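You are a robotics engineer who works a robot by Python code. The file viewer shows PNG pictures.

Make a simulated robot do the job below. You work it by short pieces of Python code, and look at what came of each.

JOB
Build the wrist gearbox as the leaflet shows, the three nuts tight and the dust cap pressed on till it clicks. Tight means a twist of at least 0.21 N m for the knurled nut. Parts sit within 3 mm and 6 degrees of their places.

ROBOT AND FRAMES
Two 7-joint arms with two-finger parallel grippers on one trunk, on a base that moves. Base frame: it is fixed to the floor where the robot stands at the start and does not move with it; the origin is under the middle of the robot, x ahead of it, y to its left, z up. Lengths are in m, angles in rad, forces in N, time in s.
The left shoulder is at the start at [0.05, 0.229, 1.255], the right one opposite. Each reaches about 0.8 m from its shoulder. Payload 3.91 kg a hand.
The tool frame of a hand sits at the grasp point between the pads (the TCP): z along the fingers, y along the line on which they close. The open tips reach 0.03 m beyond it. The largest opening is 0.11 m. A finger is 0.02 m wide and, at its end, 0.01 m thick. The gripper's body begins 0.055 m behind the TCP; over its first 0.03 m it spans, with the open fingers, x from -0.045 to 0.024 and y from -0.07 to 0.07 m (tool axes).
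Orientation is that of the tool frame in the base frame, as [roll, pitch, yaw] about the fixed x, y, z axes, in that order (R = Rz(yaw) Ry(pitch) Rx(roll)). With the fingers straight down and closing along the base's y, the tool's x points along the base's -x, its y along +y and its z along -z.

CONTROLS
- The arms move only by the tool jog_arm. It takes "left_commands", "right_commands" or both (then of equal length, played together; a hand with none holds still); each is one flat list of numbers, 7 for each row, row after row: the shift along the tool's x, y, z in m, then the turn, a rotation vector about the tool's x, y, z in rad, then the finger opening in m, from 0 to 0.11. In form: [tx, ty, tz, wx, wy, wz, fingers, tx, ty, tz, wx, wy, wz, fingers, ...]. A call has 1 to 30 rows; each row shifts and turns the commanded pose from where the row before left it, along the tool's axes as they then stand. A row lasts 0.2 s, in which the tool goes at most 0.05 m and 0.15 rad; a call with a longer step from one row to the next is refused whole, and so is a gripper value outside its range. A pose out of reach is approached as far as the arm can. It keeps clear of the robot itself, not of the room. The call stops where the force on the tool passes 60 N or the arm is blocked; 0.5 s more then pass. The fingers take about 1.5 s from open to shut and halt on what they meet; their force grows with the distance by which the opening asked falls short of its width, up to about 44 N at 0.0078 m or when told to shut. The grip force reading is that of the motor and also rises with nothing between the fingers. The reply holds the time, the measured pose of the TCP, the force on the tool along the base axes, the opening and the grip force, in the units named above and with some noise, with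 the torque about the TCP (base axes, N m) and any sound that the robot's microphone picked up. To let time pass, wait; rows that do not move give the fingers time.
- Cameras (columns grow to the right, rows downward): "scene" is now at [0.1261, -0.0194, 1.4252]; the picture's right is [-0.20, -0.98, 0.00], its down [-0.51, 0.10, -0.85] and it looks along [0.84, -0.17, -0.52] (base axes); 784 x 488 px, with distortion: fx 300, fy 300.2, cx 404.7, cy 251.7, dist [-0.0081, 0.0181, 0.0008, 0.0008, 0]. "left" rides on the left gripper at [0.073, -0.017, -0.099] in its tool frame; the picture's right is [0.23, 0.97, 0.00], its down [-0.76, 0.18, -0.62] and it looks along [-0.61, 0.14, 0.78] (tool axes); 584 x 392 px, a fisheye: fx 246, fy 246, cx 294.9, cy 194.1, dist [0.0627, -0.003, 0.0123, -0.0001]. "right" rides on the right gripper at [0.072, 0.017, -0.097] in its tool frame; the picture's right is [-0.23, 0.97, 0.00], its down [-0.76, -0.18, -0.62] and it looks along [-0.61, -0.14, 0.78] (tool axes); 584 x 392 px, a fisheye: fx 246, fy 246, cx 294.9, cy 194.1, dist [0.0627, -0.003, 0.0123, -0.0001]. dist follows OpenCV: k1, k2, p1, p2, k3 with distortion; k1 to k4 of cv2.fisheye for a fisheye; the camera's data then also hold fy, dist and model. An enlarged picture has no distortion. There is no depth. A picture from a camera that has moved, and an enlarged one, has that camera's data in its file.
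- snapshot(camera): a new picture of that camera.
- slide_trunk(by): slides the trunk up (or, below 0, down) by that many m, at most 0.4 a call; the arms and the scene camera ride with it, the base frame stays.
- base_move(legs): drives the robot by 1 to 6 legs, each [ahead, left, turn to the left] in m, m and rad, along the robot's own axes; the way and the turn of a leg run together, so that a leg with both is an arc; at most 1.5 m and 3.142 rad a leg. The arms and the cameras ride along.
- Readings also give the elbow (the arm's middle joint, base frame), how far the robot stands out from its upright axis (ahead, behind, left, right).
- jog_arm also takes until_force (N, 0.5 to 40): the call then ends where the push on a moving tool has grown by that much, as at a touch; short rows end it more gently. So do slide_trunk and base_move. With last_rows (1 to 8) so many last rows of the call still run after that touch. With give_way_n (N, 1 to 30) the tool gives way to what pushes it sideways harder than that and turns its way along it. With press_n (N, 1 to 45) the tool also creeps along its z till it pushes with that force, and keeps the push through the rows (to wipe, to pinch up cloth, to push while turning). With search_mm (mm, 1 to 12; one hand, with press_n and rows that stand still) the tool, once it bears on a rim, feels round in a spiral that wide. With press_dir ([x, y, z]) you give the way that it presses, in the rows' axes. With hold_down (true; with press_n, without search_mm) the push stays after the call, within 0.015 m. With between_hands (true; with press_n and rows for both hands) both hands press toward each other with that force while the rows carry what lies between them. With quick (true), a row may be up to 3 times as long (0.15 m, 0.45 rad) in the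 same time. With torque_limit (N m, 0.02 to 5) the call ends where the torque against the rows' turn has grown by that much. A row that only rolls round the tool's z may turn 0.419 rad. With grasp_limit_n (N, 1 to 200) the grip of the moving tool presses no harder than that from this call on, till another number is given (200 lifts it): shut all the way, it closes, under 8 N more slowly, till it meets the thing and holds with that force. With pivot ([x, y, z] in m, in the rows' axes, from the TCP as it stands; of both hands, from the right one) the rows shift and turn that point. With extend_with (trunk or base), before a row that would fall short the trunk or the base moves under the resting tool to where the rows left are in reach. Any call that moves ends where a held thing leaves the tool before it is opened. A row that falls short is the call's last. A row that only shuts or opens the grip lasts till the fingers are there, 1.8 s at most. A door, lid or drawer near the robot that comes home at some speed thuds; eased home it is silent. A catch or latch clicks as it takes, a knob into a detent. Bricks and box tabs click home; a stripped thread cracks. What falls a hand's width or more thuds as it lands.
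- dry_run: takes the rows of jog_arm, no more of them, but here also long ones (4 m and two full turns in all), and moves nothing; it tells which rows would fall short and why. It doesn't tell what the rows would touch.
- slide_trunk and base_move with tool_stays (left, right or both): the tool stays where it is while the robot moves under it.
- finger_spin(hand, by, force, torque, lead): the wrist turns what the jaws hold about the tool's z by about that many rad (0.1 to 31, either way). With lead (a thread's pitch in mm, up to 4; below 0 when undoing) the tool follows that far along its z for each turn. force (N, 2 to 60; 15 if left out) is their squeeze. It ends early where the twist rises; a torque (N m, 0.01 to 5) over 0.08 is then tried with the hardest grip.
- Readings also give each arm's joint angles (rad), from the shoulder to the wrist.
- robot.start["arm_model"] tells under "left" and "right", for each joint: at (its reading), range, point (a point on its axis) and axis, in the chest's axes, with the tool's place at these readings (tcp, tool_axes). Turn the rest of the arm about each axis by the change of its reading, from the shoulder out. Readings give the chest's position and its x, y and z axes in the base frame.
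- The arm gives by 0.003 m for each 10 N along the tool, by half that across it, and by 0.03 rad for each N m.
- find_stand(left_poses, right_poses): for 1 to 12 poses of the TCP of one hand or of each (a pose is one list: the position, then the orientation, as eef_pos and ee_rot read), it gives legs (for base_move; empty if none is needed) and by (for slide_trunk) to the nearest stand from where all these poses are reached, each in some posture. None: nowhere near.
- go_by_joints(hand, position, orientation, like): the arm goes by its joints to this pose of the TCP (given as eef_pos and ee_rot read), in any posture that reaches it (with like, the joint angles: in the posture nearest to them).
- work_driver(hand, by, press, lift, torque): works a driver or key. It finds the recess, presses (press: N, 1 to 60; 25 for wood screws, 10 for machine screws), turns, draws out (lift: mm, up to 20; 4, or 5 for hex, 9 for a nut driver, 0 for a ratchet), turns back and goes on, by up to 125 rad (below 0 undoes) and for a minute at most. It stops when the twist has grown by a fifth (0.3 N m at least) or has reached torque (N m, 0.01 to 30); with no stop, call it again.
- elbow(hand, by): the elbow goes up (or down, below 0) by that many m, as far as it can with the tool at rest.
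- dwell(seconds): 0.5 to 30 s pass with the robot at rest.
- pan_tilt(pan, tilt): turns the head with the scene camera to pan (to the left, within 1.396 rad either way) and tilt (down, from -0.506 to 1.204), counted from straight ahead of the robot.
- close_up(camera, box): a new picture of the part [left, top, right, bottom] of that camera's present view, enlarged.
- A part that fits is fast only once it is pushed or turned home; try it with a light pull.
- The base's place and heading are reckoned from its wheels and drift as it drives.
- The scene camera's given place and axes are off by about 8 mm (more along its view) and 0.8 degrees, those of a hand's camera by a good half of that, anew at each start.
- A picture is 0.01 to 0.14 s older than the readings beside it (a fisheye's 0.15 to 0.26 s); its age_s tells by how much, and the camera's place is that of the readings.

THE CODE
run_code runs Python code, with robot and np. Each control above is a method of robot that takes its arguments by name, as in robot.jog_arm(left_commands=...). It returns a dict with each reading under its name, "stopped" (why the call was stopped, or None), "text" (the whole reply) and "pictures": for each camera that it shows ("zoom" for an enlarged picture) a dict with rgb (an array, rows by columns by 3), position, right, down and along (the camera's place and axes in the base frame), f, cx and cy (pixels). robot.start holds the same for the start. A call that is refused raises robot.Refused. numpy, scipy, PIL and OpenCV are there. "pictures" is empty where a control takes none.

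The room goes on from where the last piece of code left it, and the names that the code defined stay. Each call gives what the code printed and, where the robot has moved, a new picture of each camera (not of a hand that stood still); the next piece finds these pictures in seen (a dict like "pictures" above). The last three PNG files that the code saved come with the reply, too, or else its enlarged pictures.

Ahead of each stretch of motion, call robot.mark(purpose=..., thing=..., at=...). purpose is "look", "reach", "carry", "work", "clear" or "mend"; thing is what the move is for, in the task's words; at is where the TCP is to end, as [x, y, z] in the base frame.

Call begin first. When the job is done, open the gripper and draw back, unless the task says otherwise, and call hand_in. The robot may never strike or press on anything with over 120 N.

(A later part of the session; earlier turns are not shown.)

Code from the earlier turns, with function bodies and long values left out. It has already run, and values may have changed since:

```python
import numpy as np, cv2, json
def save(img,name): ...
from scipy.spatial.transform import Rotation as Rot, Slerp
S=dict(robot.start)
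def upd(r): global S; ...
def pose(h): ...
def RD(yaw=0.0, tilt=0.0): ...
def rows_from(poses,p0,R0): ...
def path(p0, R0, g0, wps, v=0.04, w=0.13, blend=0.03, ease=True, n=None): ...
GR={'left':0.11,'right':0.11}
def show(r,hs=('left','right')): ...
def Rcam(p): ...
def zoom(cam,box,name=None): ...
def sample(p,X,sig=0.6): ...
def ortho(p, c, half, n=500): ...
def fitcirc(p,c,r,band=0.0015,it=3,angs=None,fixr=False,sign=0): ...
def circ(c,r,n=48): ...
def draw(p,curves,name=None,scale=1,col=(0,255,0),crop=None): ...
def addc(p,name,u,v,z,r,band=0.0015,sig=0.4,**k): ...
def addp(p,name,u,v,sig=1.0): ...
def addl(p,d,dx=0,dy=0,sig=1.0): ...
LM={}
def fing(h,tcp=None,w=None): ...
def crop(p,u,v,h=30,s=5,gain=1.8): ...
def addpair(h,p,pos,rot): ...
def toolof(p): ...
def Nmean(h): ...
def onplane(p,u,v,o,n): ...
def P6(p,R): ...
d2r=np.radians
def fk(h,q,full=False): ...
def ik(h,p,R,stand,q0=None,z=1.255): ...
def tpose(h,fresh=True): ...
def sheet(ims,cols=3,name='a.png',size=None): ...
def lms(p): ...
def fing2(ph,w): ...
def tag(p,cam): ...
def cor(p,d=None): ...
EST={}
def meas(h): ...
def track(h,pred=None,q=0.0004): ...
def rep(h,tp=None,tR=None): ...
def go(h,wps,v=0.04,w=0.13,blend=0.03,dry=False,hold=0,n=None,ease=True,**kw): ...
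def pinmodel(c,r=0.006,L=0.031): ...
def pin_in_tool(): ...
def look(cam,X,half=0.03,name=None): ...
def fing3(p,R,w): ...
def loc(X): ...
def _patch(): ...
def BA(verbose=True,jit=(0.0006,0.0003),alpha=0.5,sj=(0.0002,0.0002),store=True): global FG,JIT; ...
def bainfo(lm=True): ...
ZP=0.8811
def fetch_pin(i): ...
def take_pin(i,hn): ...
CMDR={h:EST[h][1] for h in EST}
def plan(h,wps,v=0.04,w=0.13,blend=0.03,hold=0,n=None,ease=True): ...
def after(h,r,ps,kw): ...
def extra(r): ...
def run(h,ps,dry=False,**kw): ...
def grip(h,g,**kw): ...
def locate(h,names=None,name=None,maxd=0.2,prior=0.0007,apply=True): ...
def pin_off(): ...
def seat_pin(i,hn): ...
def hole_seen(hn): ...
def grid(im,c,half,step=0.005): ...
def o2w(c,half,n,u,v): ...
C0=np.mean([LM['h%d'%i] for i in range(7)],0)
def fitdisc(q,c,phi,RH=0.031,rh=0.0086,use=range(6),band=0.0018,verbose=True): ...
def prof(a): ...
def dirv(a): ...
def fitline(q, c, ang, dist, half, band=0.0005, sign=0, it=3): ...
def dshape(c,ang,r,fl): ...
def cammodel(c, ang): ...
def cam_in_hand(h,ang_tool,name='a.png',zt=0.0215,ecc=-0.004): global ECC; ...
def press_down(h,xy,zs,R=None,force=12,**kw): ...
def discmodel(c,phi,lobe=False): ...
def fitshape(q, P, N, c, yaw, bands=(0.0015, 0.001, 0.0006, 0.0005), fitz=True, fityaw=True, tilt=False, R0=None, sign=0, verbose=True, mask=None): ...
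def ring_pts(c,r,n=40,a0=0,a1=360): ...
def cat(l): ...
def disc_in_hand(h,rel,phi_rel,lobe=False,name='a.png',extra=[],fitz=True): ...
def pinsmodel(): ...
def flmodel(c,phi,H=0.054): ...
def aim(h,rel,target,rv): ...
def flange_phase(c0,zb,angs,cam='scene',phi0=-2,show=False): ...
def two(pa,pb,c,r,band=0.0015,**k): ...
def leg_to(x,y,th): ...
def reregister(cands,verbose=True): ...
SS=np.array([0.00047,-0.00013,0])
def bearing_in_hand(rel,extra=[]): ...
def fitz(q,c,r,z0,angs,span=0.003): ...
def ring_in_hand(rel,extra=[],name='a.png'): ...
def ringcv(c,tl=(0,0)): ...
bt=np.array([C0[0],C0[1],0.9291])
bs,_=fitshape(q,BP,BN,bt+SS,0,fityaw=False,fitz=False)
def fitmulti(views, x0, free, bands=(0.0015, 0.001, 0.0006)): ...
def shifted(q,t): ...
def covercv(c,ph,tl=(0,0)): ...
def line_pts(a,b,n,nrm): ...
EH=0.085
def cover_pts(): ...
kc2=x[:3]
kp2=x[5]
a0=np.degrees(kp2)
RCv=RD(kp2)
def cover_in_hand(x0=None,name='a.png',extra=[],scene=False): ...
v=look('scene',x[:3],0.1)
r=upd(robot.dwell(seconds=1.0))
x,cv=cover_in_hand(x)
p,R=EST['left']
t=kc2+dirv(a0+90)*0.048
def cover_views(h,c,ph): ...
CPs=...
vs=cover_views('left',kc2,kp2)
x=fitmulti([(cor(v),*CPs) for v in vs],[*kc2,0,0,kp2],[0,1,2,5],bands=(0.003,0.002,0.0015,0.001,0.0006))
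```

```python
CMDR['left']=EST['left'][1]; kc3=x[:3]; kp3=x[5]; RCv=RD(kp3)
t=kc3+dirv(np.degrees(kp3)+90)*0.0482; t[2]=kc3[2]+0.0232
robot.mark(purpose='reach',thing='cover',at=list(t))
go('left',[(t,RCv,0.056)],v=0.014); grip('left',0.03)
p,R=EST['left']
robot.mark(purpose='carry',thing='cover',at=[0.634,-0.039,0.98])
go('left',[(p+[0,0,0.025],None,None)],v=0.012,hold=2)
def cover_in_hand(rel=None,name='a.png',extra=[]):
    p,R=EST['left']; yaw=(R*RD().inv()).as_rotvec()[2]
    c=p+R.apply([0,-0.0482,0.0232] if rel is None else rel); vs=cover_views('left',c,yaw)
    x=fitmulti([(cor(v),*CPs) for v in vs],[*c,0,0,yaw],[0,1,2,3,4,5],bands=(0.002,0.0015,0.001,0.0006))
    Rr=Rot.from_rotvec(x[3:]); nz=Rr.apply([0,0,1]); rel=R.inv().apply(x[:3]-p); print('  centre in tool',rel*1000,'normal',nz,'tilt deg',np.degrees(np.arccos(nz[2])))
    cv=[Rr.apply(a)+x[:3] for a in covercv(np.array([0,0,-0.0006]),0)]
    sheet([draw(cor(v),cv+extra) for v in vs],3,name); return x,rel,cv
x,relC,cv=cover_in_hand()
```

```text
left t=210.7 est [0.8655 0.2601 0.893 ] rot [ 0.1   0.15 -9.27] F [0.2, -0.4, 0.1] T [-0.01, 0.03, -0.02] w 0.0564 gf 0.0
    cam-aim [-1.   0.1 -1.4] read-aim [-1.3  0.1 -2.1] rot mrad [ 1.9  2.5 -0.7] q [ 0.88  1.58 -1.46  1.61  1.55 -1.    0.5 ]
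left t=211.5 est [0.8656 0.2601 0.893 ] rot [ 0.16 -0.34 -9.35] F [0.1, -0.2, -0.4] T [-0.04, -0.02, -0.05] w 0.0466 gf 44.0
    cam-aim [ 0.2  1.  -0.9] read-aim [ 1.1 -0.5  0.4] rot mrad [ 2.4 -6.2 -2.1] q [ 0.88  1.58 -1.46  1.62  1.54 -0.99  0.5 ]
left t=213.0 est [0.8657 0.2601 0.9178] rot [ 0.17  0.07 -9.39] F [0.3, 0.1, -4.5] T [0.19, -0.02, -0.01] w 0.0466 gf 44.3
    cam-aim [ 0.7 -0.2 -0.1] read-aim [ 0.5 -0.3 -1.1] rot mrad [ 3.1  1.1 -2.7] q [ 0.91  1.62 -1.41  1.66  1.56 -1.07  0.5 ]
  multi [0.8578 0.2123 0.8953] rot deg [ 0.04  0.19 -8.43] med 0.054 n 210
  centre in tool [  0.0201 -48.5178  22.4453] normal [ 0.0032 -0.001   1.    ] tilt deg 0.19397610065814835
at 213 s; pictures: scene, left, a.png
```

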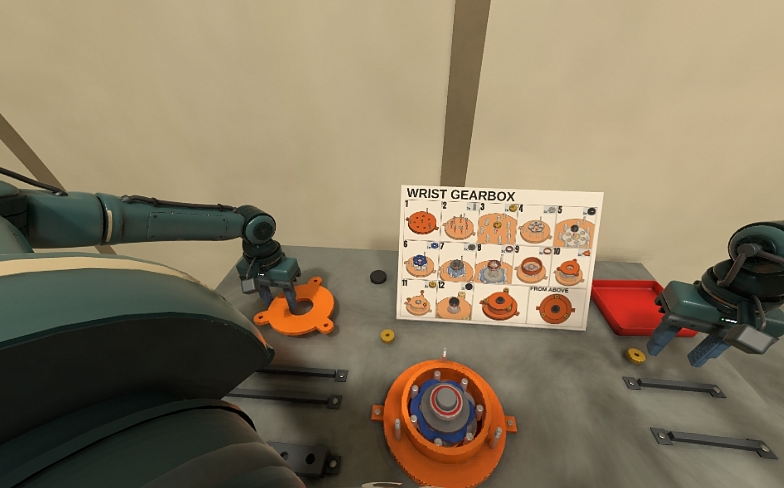

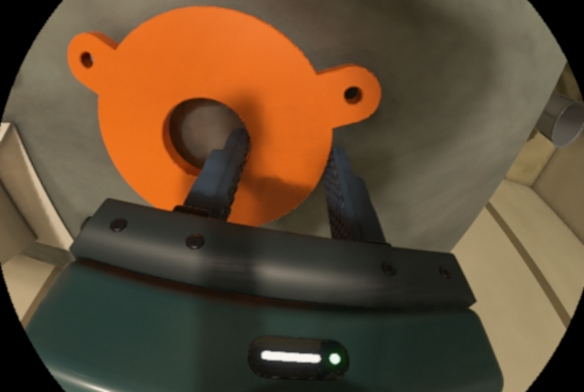

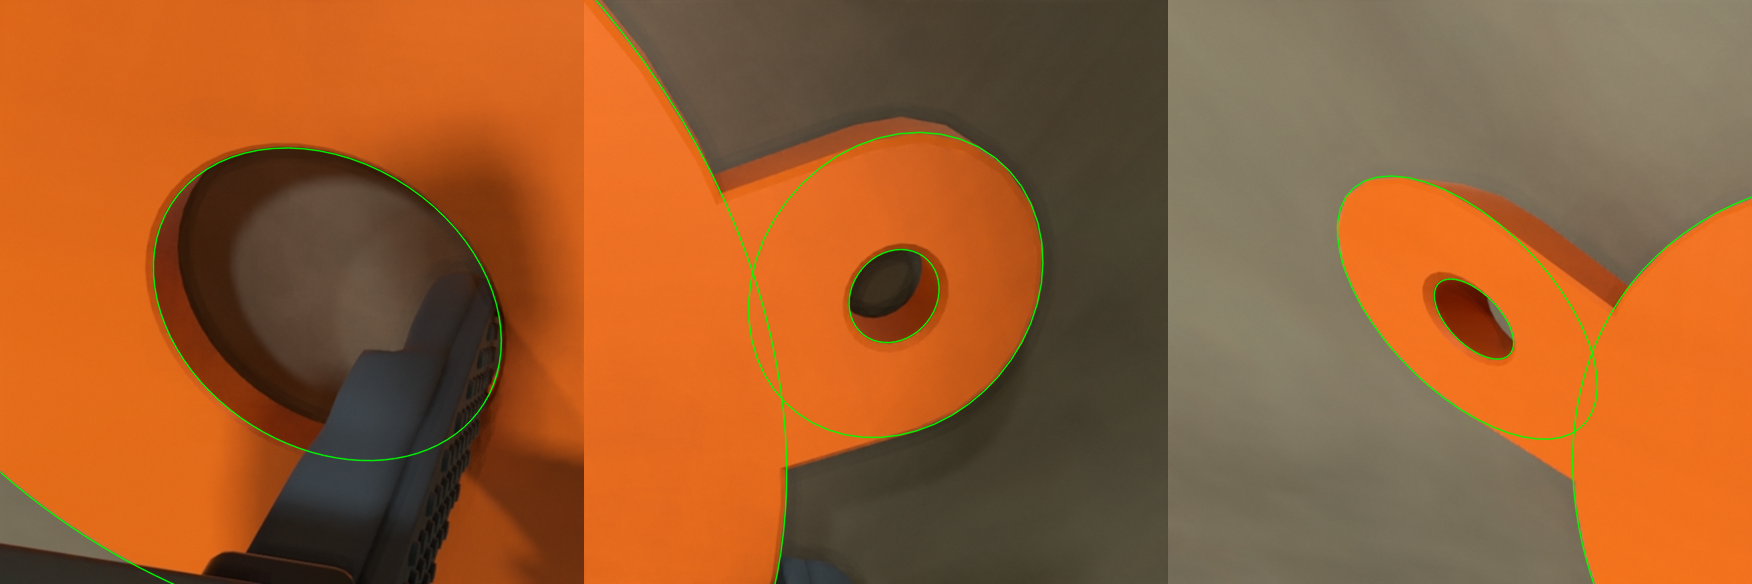

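```python
p,R=EST['left']; dph=x[5]-(R*RD().inv()).as_rotvec()[2]
Rt=RD(d2r(-4.45)-dph); t=C0-Rt.apply([relC[0],relC[1],0]); t[2]=0.9785
wp=[([p[0],p[1],0.998],None,None),([t[0],t[1],0.998],Rt,None),(t,Rt,None)]; go('left',wp,dry=True)
robot.mark(purpose='carry',thing='cover',at=list(t))
go('left',wp,v=0.03,blend=0.03,hold=2)
studs=[circ(LM[n],0.003) for n in('studF','studL','studR')]
x,relC,cv=cover_in_hand(relC,extra=studs+[circ(bt,0.0234)])
v=look('scene',x[:3],0.095); save(draw(shifted(cor(v),-SS),cv+studs),'b.png'); print((x[:3]-C0)*1000)
```

```text
14 rows every row is in reach
left t=217.2 est [ 0.6357 -0.0393  0.9781] rot [-0.06 -0.02 -5.54] F [-0.1, -0.3, -3.7] T [0.17, 0.0, 0.03] w 0.0466 gf 44.2
    cam-aim [ 1.4 -1.2 -0.1] read-aim [ 0.9 -1.2 -1.4] rot mrad [-1.1 -0.3 -2.4] q [ 1.06  0.92 -1.37  2.35  1.21 -1.63  1.91]
  multi [ 0.631  -0.0876  0.9557] rot deg [-0.23  0.13 -4.58] med 0.062 n 210
  centre in tool [ -0.0055 -48.4798  22.4995] normal [0.0024 0.0038 1.    ] tilt deg 0.2600998356119149
[ 0.4626 -0.5378 75.2408]
at 217 s; pictures: scene, left, a.png, b.png
```

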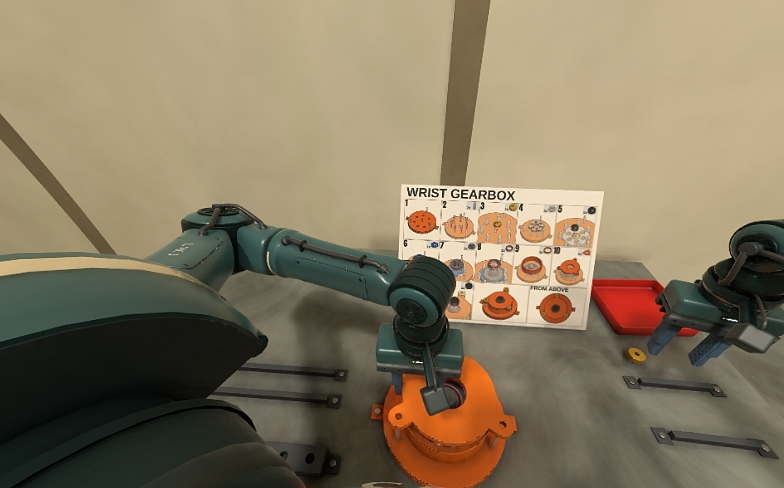

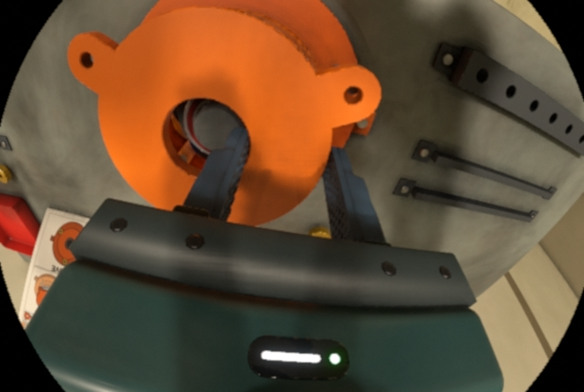

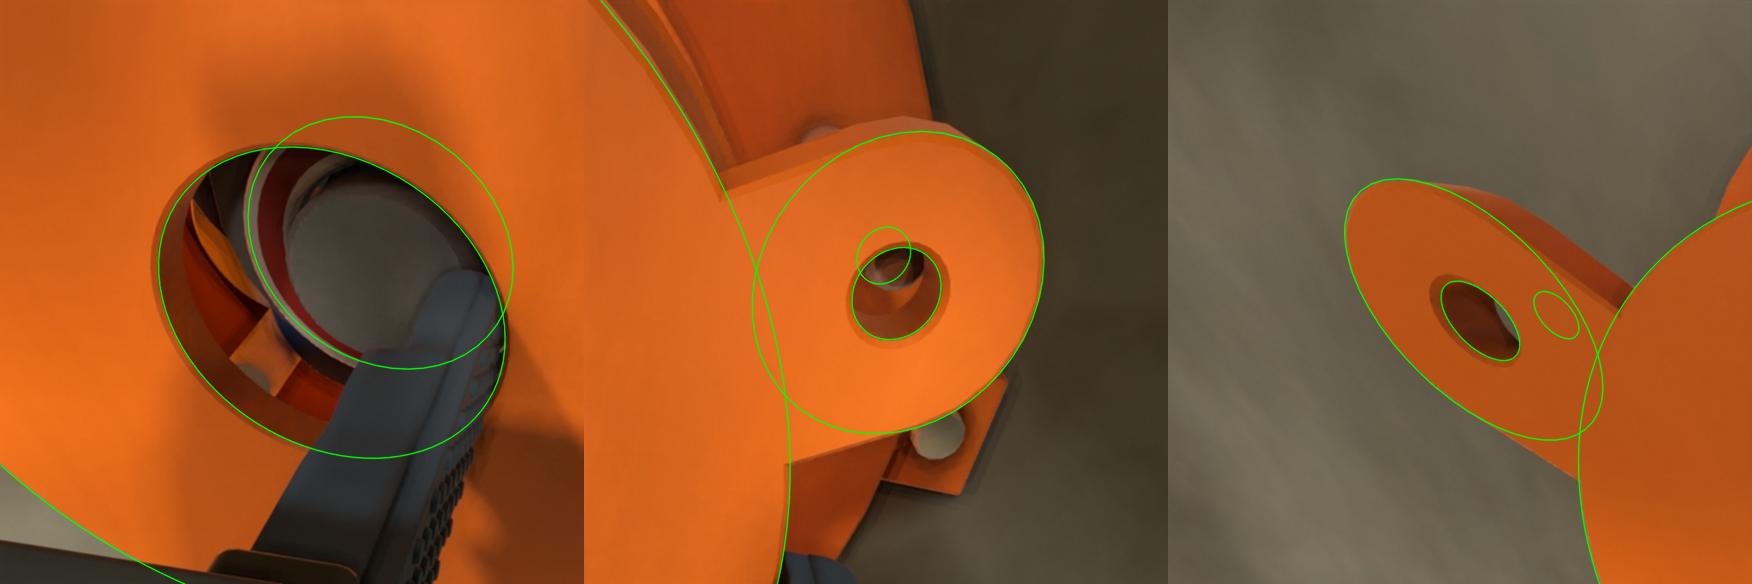

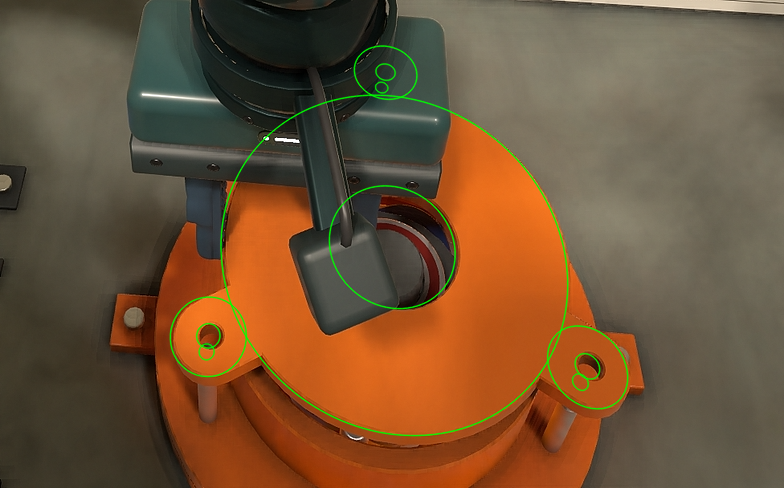

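```python
def cover_vs_studs(x,name='a.png'):
    ph=np.degrees(x[5]); vsS=[look('scene',x[:3]+0.082*dirv(ph+a),0.018) for a in(120,240)]+[look('scene',x[:3]+0.03*dirv(-90),0.04)]
    P,N=cat([ring_pts([0,0,-0.0006],0.0263,40,-130,-10)]+[ring_pts(EH*dirv(a)-[0,0,0.0006],0.00465,40) for a in(120,240)]+[ring_pts(EH*dirv(a)-[0,0,0.0006],0.015,20,a-70,a+70) for a in(120,240)])
    xs=fitmulti([(shifted(cor(v),-SS),P,N) for v in vsS],x,[0,1,5],bands=(0.003,0.002,0.001,0.0006)); print('scene: cover-C0',(xs[:3]-C0)*1000)
    q=cor(look('left',bt,0.03)); xb=fitmulti([(q,*cat([ring_pts([0,0,0],0.0234,60,-130,-25),ring_pts([0,0,0],0.01905,60,-130,-80)]))],[*(bs-SS),0,0,0],[0,1],bands=(0.002,0.0015,0.001,0.0005))
    th=(bs-SS)-xb[:3]; print('hand shift',th*1000,'hand: cover-C0',(x[:3]+th-C0)*1000)
    Rr=Rot.from_rotvec(xs[3:]); cv=[Rr.apply(a)+xs[:3] for a in covercv(np.array([0,0,-0.0006]),0)]+[circ([*LM[n][:2],z],0.004) for n in('studL','studR') for z in(ZP,0.92)]
    vL=look('left',LM['studL'],0.012)
    sheet([draw(shifted(cor(v),-SS),cv) for v in vsS[:2]]+[draw(shifted(q,th),[circ(bs-SS,0.0234),circ(bs-SS,0.01905)]),draw(shifted(cor(vL),th),[circ(LM['studL'],0.003),circ(LM['studL']-[0,0,0.001],0.004)])],2,name)
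    return xs,th
xs,th=cover_vs_studs(x)
```

```text
multi [ 0.6306 -0.089   0.9557] rot deg [-0.23  0.13 -4.64] med 0.081 n 160
scene: cover-C0 [ 0.0532 -1.9025 75.2408]
  multi [ 0.6329 -0.0864  0.9291] rot deg [0. 0. 0.] med 0.355 n 120
hand shift [-2.2353 -0.8764  0.    ] hand: cover-C0 [-1.7728 -1.4142 75.2408]
at 217 s; pictures: a.png
```

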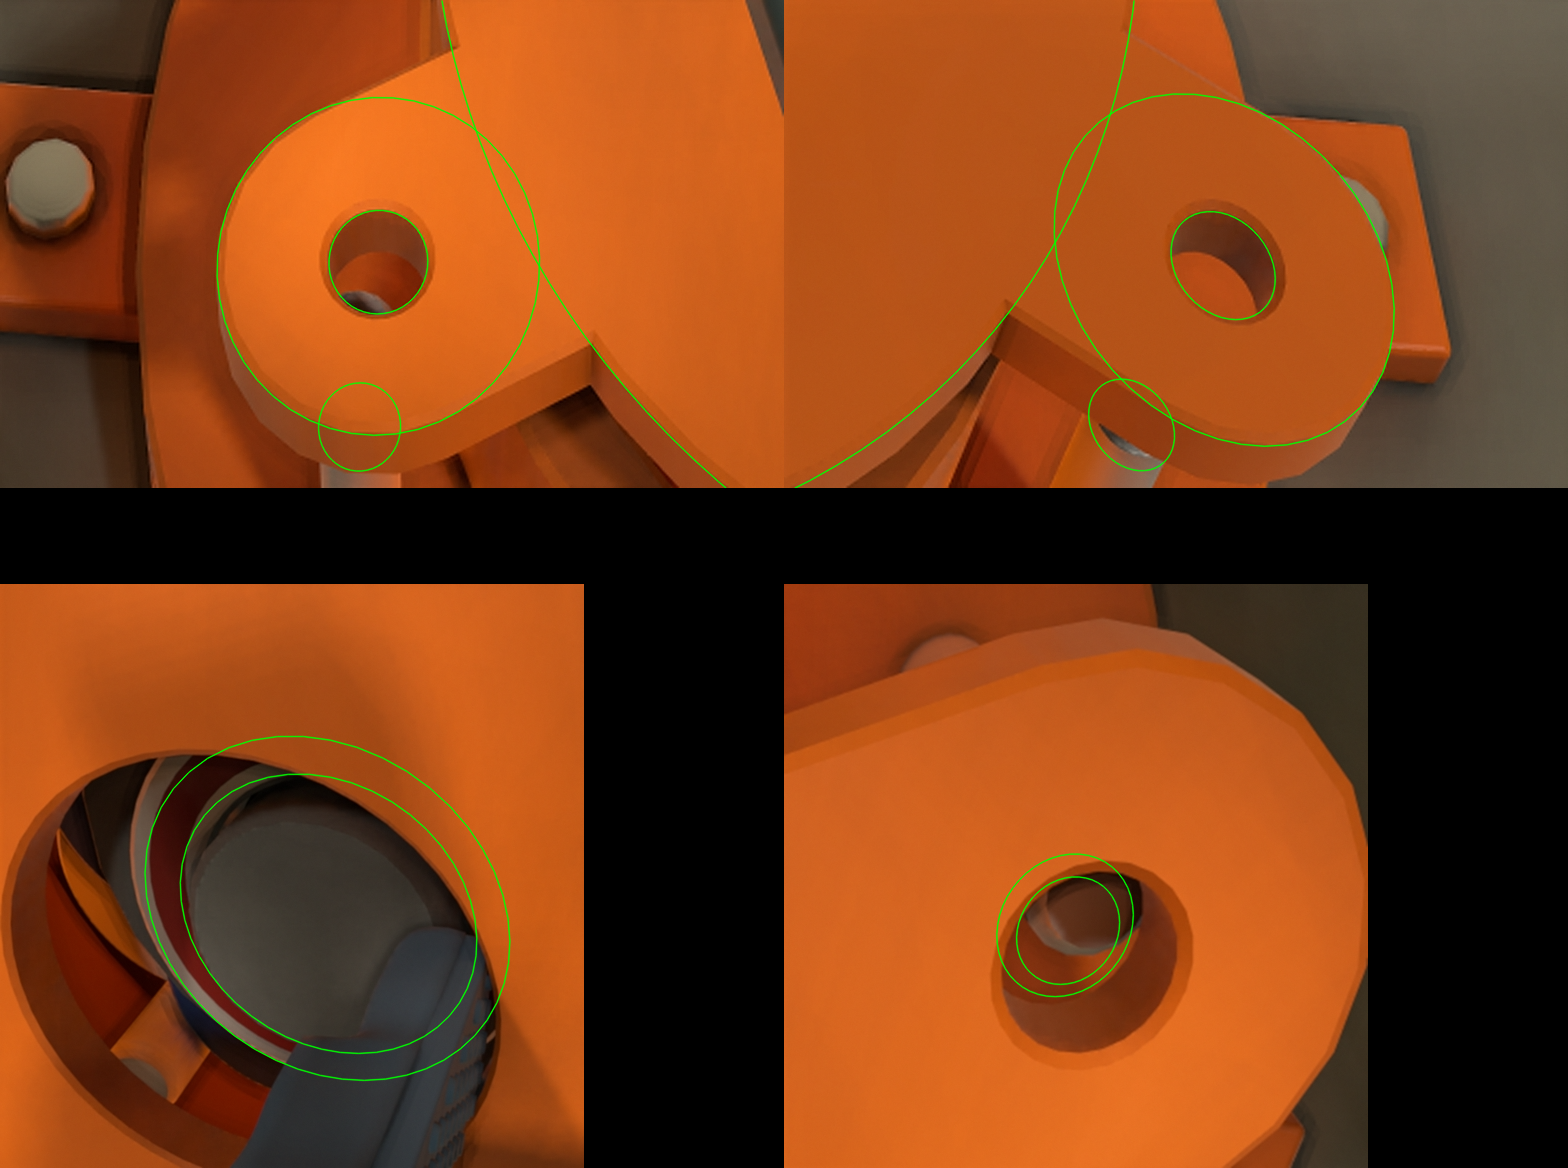

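```python
th=xs[:3]-x[:3]; print(th)
q=shifted(cor(look('left',bt,0.03)),th); q2=shifted(cor(look('left',LM['studL'],0.012)),th)
for k in(q,q2): k['rgb']=np.clip(k['rgb']*1.6,0,255).astype(np.uint8)
sheet([draw(q,[circ(bs-SS,0.0234),circ(bs-SS,0.01905)]),draw(q2,[circ(LM['studL'],0.003),circ(LM['studL']-[0,0,0.001],0.004),circ([*LM['studL'][:2],ZP],0.004)])],2)
```

```text
[-0.0004 -0.0014  0.    ]
at 217 s; pictures: a.png
```

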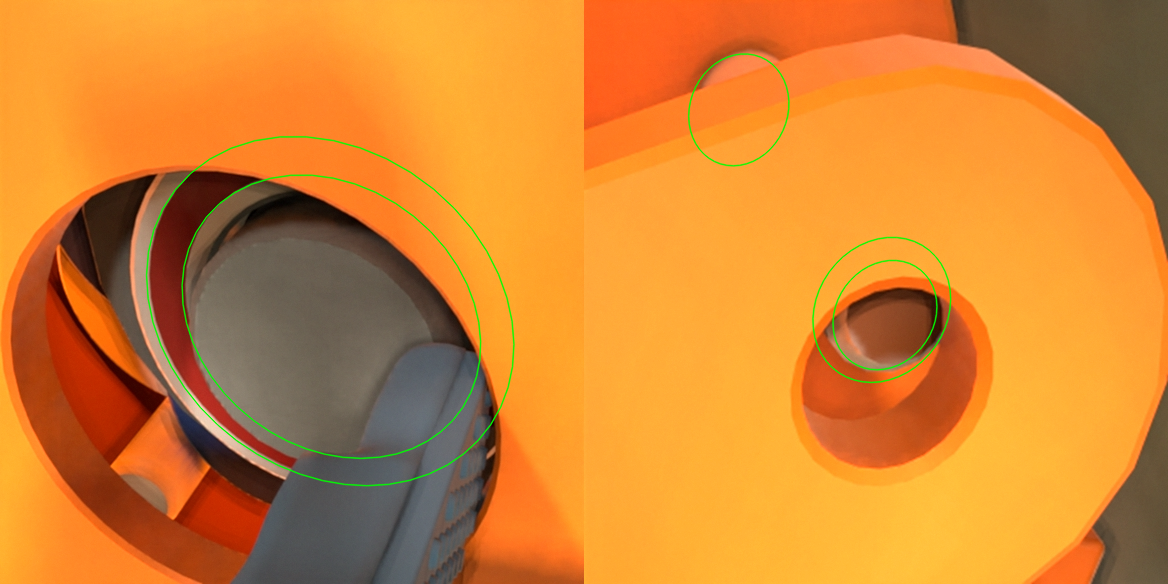

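```python
import inspect
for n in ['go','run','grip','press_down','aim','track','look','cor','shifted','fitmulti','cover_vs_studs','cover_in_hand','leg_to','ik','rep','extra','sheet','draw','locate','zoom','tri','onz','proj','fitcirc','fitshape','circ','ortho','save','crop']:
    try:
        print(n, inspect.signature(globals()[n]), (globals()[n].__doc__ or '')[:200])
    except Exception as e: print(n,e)
print(EST['left'][0], EST['left'][1].as_euler('xyz',degrees=True), CMDR['left'].as_euler('xyz',degrees=True), GR)
print(S['text'] if 'text' in S else S.keys())
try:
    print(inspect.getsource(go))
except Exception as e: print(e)
```

```text
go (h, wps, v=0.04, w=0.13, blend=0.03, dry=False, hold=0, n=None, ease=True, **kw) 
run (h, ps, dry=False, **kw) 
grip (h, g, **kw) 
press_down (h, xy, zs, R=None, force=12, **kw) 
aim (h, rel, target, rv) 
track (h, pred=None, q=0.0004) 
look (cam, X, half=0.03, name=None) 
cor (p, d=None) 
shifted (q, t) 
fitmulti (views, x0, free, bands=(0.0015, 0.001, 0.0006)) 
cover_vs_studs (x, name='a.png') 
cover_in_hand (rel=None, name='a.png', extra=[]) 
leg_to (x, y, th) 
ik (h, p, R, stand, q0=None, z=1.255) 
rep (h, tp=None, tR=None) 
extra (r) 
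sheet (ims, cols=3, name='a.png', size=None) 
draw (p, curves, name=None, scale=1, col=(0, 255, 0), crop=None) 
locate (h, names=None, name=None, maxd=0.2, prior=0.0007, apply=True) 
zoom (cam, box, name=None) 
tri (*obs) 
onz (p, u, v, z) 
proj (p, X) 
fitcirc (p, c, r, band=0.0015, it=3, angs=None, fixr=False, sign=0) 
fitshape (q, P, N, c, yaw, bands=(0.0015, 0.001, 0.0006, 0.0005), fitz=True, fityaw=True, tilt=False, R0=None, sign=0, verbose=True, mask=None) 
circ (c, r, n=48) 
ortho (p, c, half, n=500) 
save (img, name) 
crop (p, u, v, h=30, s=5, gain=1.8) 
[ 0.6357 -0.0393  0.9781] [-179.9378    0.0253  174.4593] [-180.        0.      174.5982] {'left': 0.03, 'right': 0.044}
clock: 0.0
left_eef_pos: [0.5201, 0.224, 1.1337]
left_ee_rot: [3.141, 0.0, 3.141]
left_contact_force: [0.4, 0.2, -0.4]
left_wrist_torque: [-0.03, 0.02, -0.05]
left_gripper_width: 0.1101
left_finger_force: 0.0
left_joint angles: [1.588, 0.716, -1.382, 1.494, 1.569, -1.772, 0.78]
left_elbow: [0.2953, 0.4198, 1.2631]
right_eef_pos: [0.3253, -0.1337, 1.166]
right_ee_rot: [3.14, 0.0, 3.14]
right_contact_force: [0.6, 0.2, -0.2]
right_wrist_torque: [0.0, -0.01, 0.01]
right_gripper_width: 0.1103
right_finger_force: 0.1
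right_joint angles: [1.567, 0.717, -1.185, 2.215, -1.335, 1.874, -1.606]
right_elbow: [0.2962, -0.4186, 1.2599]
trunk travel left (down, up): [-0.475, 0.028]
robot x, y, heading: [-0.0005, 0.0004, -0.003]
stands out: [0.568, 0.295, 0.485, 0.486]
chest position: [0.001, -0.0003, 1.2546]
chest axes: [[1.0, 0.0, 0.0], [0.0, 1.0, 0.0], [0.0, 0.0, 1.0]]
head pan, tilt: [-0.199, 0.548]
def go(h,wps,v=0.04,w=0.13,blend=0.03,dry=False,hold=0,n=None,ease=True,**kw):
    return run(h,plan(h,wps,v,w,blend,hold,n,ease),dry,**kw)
at 217 s; pictures: none, as the robot has not moved
```

```python
relC=np.array([0,-0.0485,0.0225])
p,R=EST['left']; cc=p+R.apply(relC)
tp,tR=aim('left',relC,cc+[-0.00005,0.0019,-0.0012],[0,0,d2r(0.17)])
robot.mark(purpose='carry',thing='cover',at=[float(tp[0]),float(tp[1]),0.9695])
r=go('left',[(tp,tR,None)],n=1,hold=2); rep('left',tp,tR)
x=np.r_[C0[:2],EST['left'][0][2]-0.0225,0,0,d2r(-4.45)]
xs,th=cover_vs_studs(x)
```

```text
left t=217.9 est [ 0.6358 -0.0377  0.9765] rot [ 0.29  0.07 -5.14] F [-0.4, -0.4, -4.4] T [0.18, 0.01, 0.0] w 0.0466 gf 43.9
    cam-aim [ 0.9  0.  -1.2] read-aim [ 1.4 -1.6 -1.7] rot mrad [5.2 0.9 1.6] q [ 1.06  0.92 -1.37  2.34  1.21 -1.63  1.92]
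left t=217.9 est [ 0.6358 -0.0377  0.9765] rot [ 0.29  0.07 -5.14] F [-0.4, -0.4, -4.4] T [0.18, 0.01, 0.0] w 0.0466 gf 43.9
    cam-aim [ 0.9  0.  -1.2] read-aim [ 1.4 -1.6 -1.7] rot mrad [5.2 0.9 1.6] q [ 1.06  0.92 -1.37  2.34  1.21 -1.63  1.92]
  multi [ 0.6311 -0.0877  0.954 ] rot deg [ 0.    0.   -4.19] med 0.073 n 161
scene: cover-C0 [ 0.522  -0.5652 73.514 ]
  multi [ 0.633  -0.0866  0.9291] rot deg [0. 0. 0.] med 0.342 n 120
hand shift [-2.3338 -0.6832  0.    ] hand: cover-C0 [-2.3338 -0.6832 73.514 ]
at 218 s; pictures: scene, a.png
```

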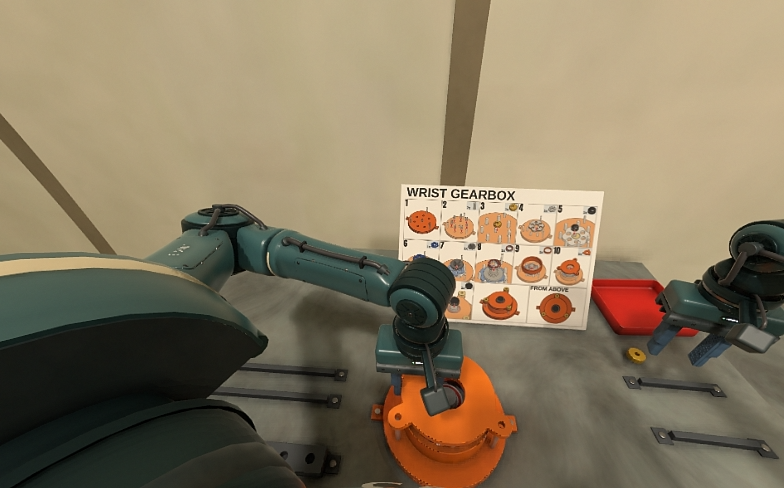

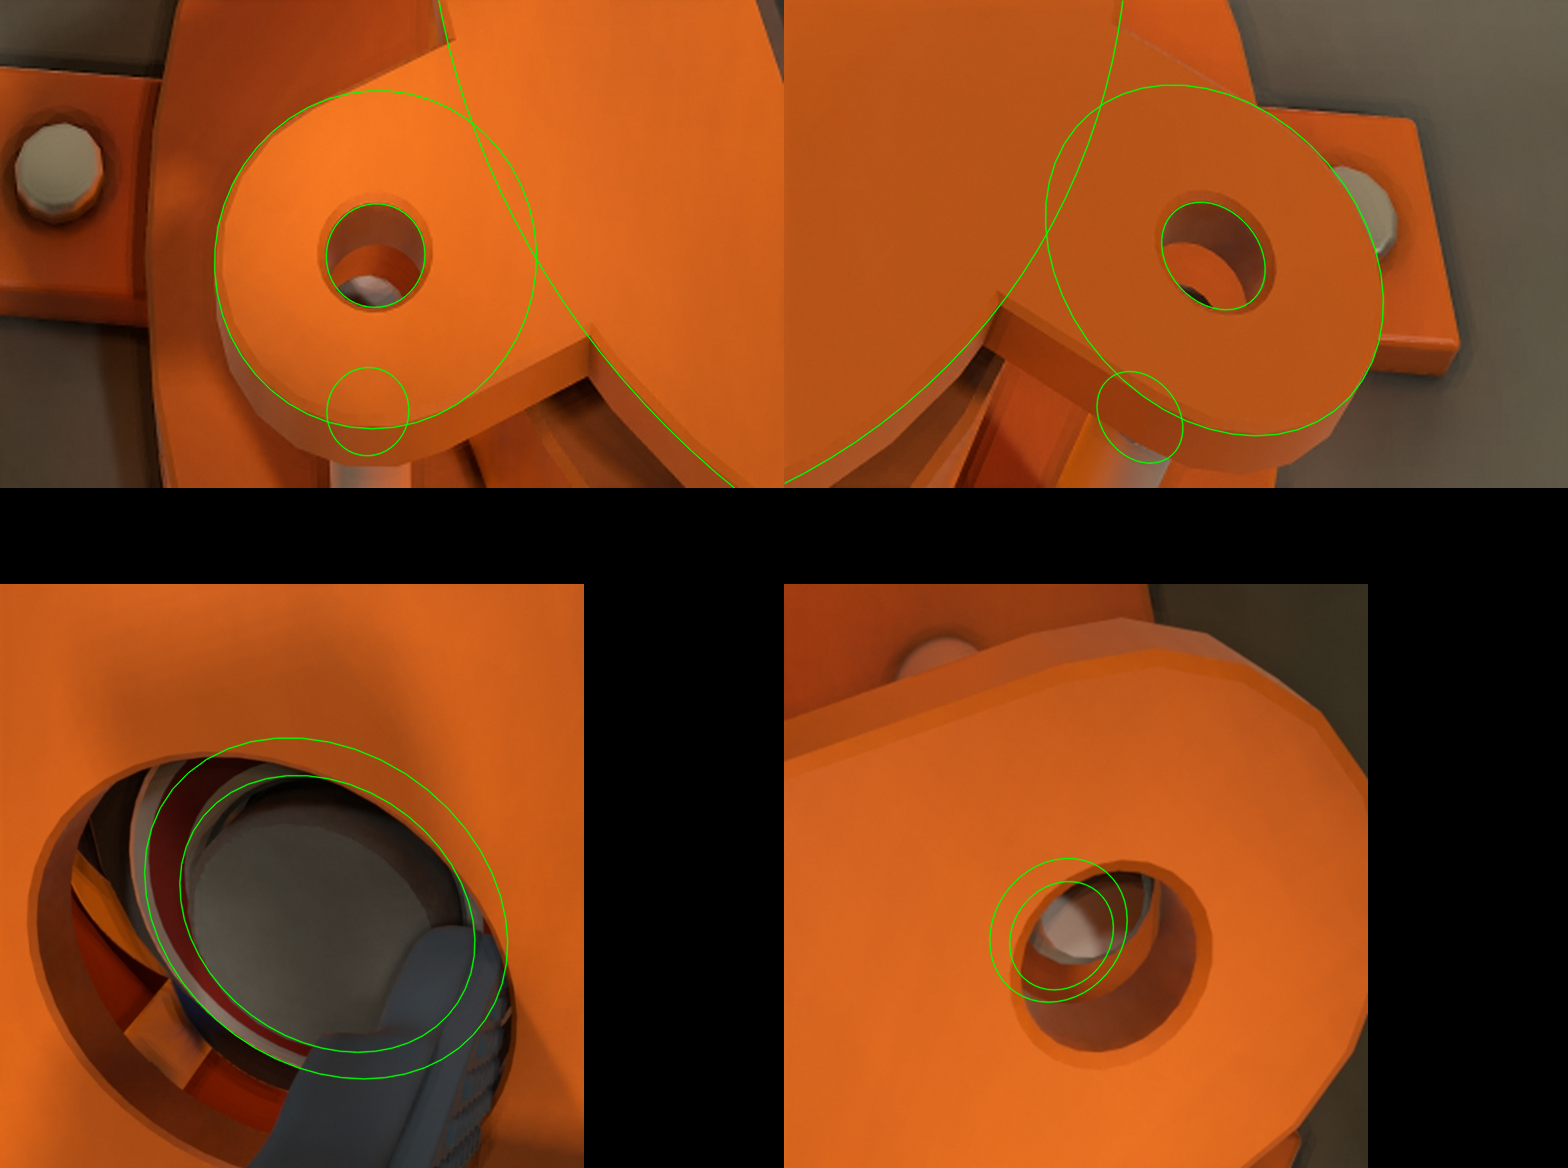

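```python
p,R=EST['left']; xy=p[:2]+[-0.0004,0.0005]
r=press_down('left',xy,[0.975,0.9735,0.972,0.9707,0.9697,0.9697,0.9697],force=6); rep('left')
print(S['left_mean force'])
vs=[look('scene',[*LM[n][:2],0.945],0.02) for n in('studL','studR')]+[look('left',LM['studL'],0.014),look('left',bt+[0,0,0.01],0.035)]
sheet([v['rgb'] for v in vs],2)
```

```text
left t=219.7 est [ 0.6354 -0.0374  0.9695] rot [ 0.16 -0.05 -5.1 ] F [-0.4, -0.9, -2.4] T [0.17, -0.03, -0.06] w 0.0466 gf 43.8
    cam-aim [-0.4 -0.9 -0.4] read-aim [ 0.1 -1.  -1.1] rot mrad [ 2.8 -1.   2.4] q [ 1.04  0.92 -1.38  2.34  1.18 -1.62  1.91]
left t=219.7 est [ 0.6354 -0.0374  0.9695] rot [ 0.16 -0.05 -5.1 ] F [-0.4, -0.9, -2.4] T [0.17, -0.03, -0.06] w 0.0466 gf 43.8
[0.35, -0.06, -3.92]
at 220 s; pictures: scene, left, a.png
```

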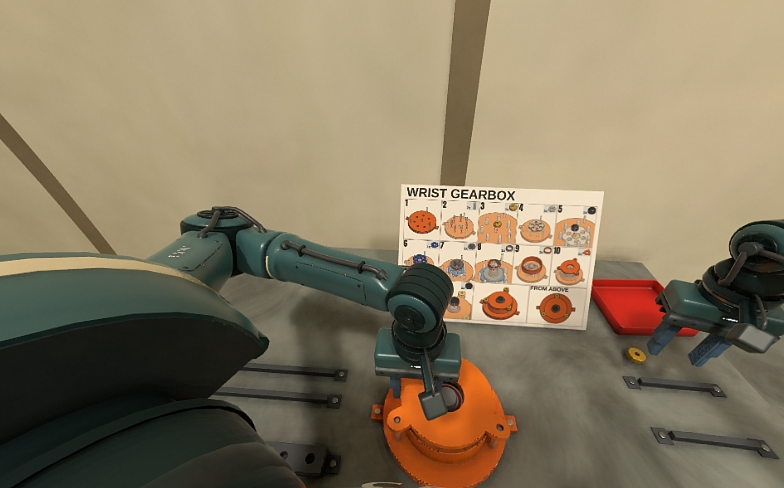

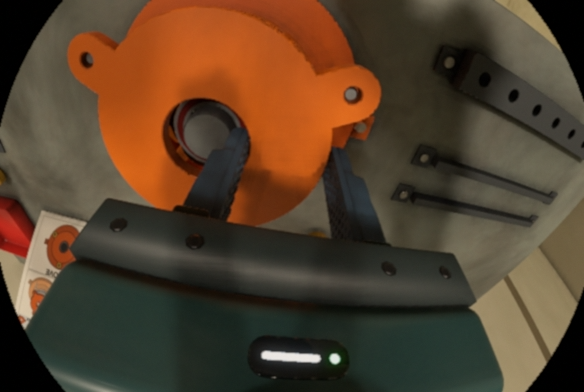

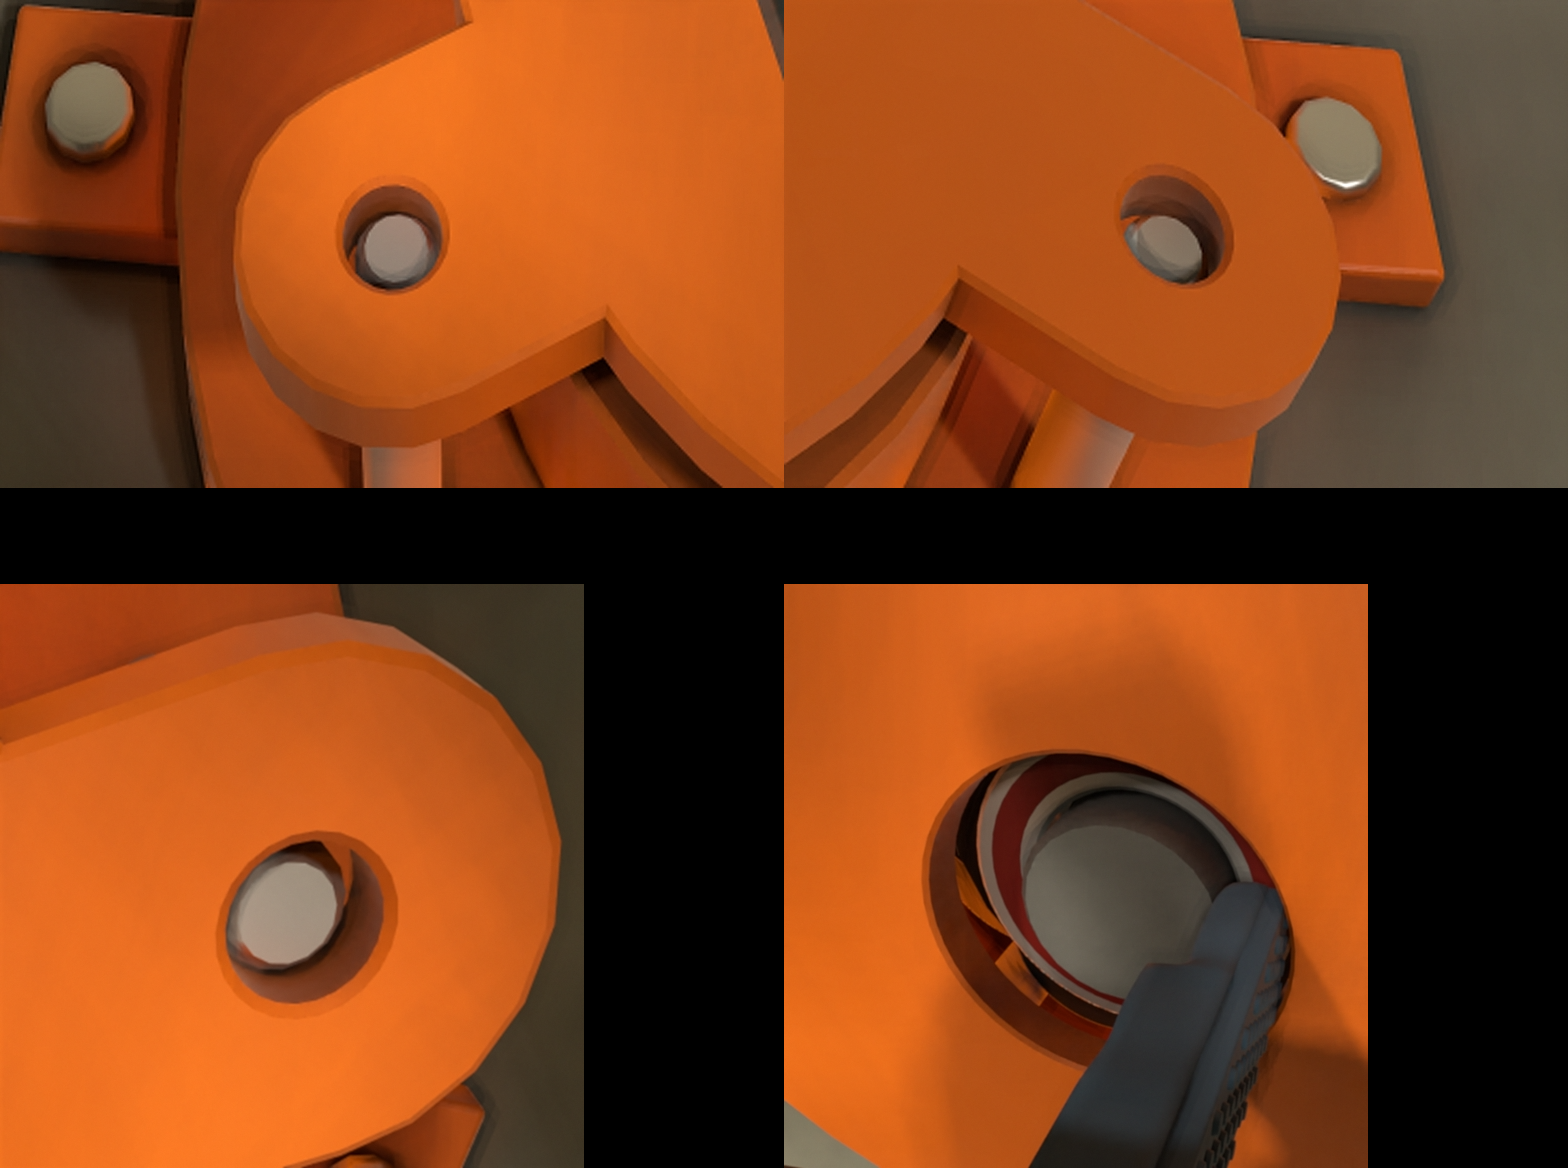

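```python
r=grip('left',0.058); rep('left')
p,R=EST['left']
vs=[look('scene',[*LM[n][:2],0.935],0.025) for n in('studL','studR')]+[look('scene',bt,0.05),look('left',bt,0.04)]
sheet([v['rgb'] for v in vs],2)
```

```text
left t=220.4 est [ 0.6354 -0.0369  0.9697] rot [ 0.53 -0.03 -5.15] F [0.3, 7.6, 2.9] T [0.13, 0.01, 0.01] w 0.0566 gf 0.1
    cam-aim [-0.4  2.7  1.3] read-aim [0.7 2.5 0.5] rot mrad [ 9.1 -1.   1.4] q [ 1.04  0.93 -1.38  2.35  1.18 -1.62  1.91]
left t=220.4 est [ 0.6354 -0.0369  0.9697] rot [ 0.53 -0.03 -5.15] F [0.3, 7.6, 2.9] T [0.13, 0.01, 0.01] w 0.0566 gf 0.1
at 220 s; pictures: scene, left, a.png
```

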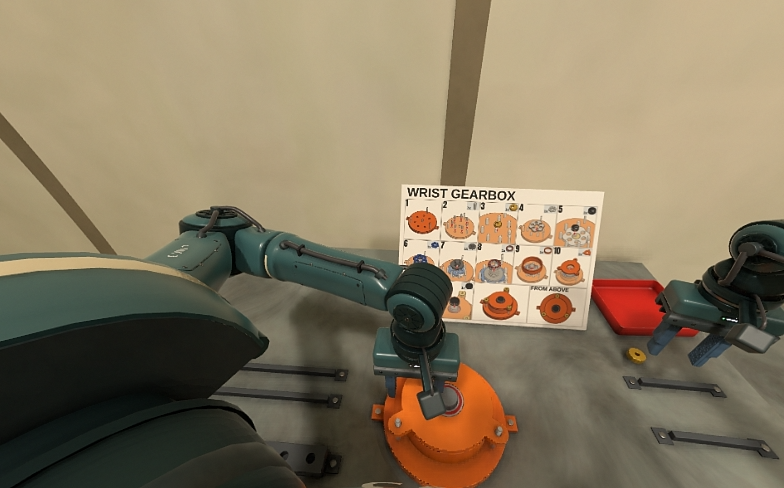

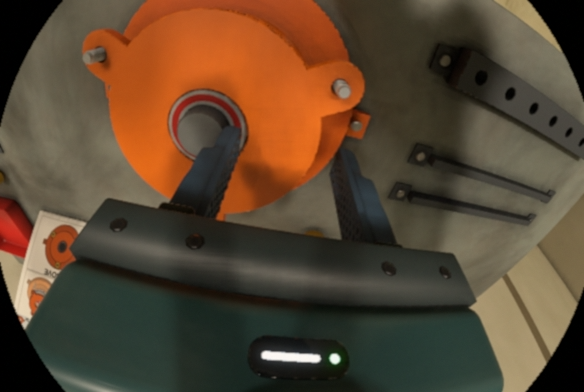

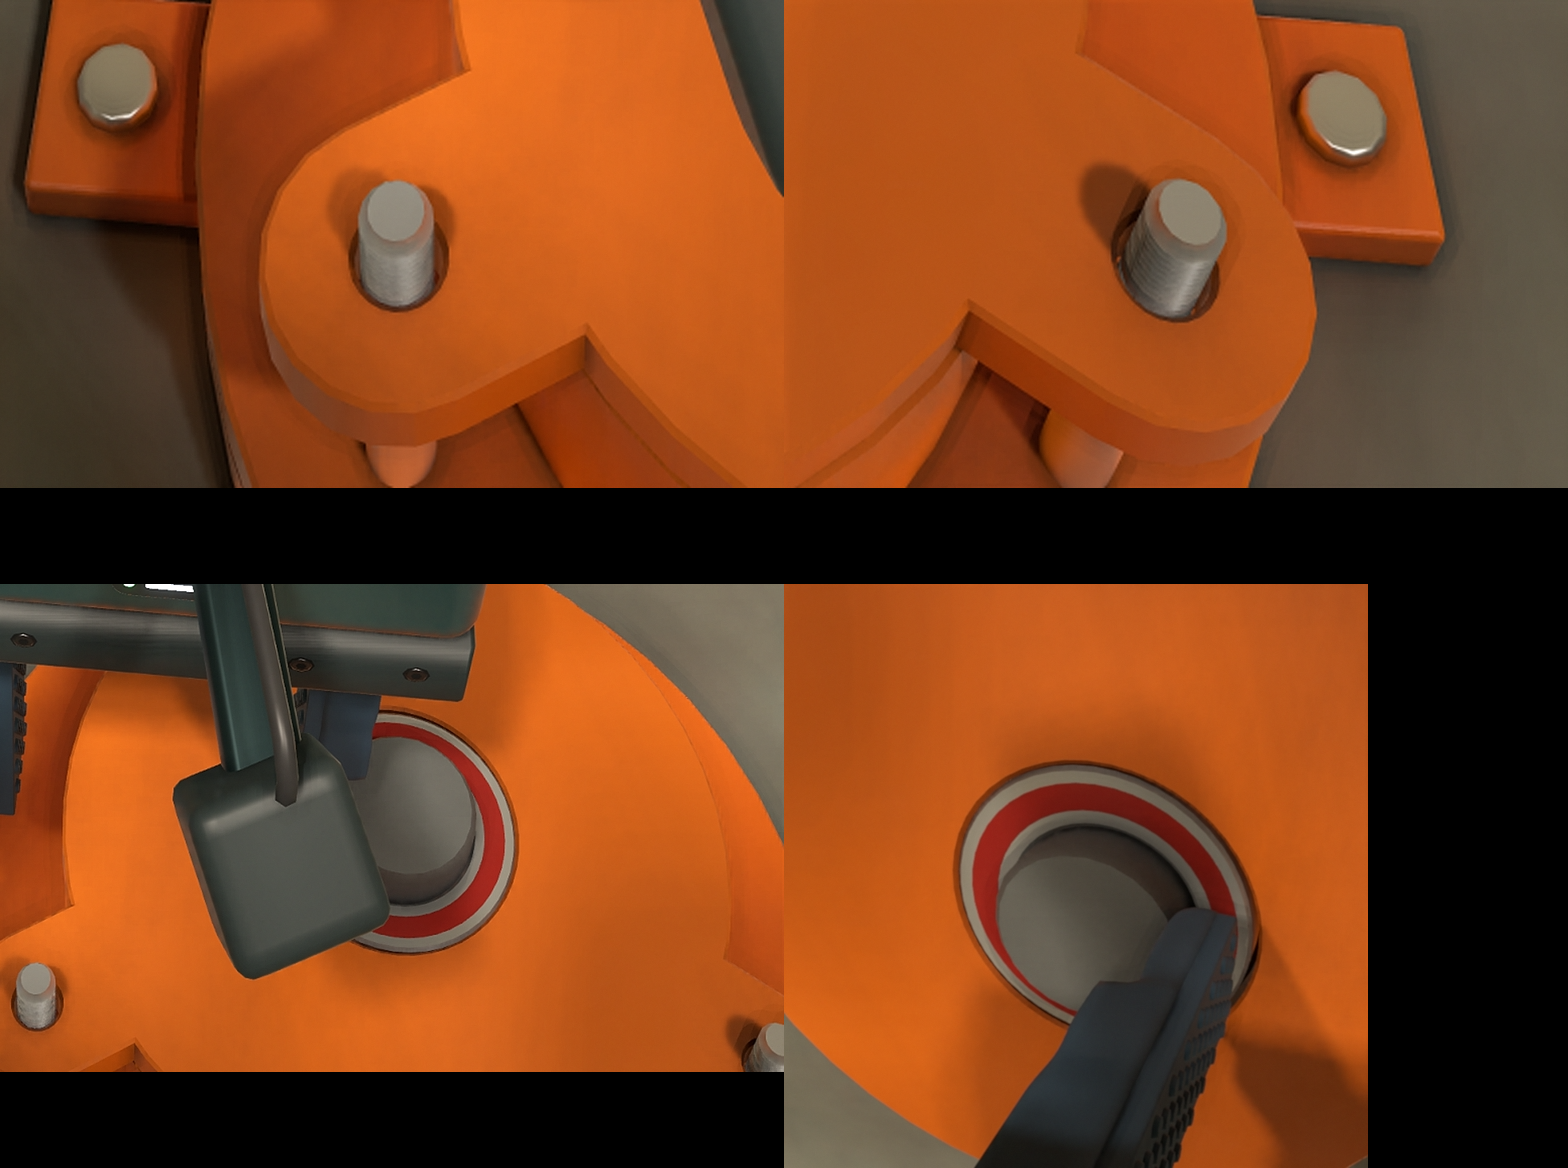

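```python
vs=[look('right',[0.7485,-0.4882,0.868],0.025),look('scene',[0.7485,-0.4882,0.868],0.025),look('right',[1.02,-0.512,0.868],0.03),look('right',[0.7944,0.0148,0.868],0.03)]
print([v is not None for v in vs])
NBv=vs
sheet([v['rgb'] for v in vs if v is not None],2)
save(robot.snapshot(camera='right')['pictures']['right']['rgb'],'b.png')
# leaflet steps 11, 12
z=zoom('scene',[440,280,520,325],'c.png')
```

```text
[True, True, True, False]
at 220 s; pictures: a.png, b.png, c.png
```

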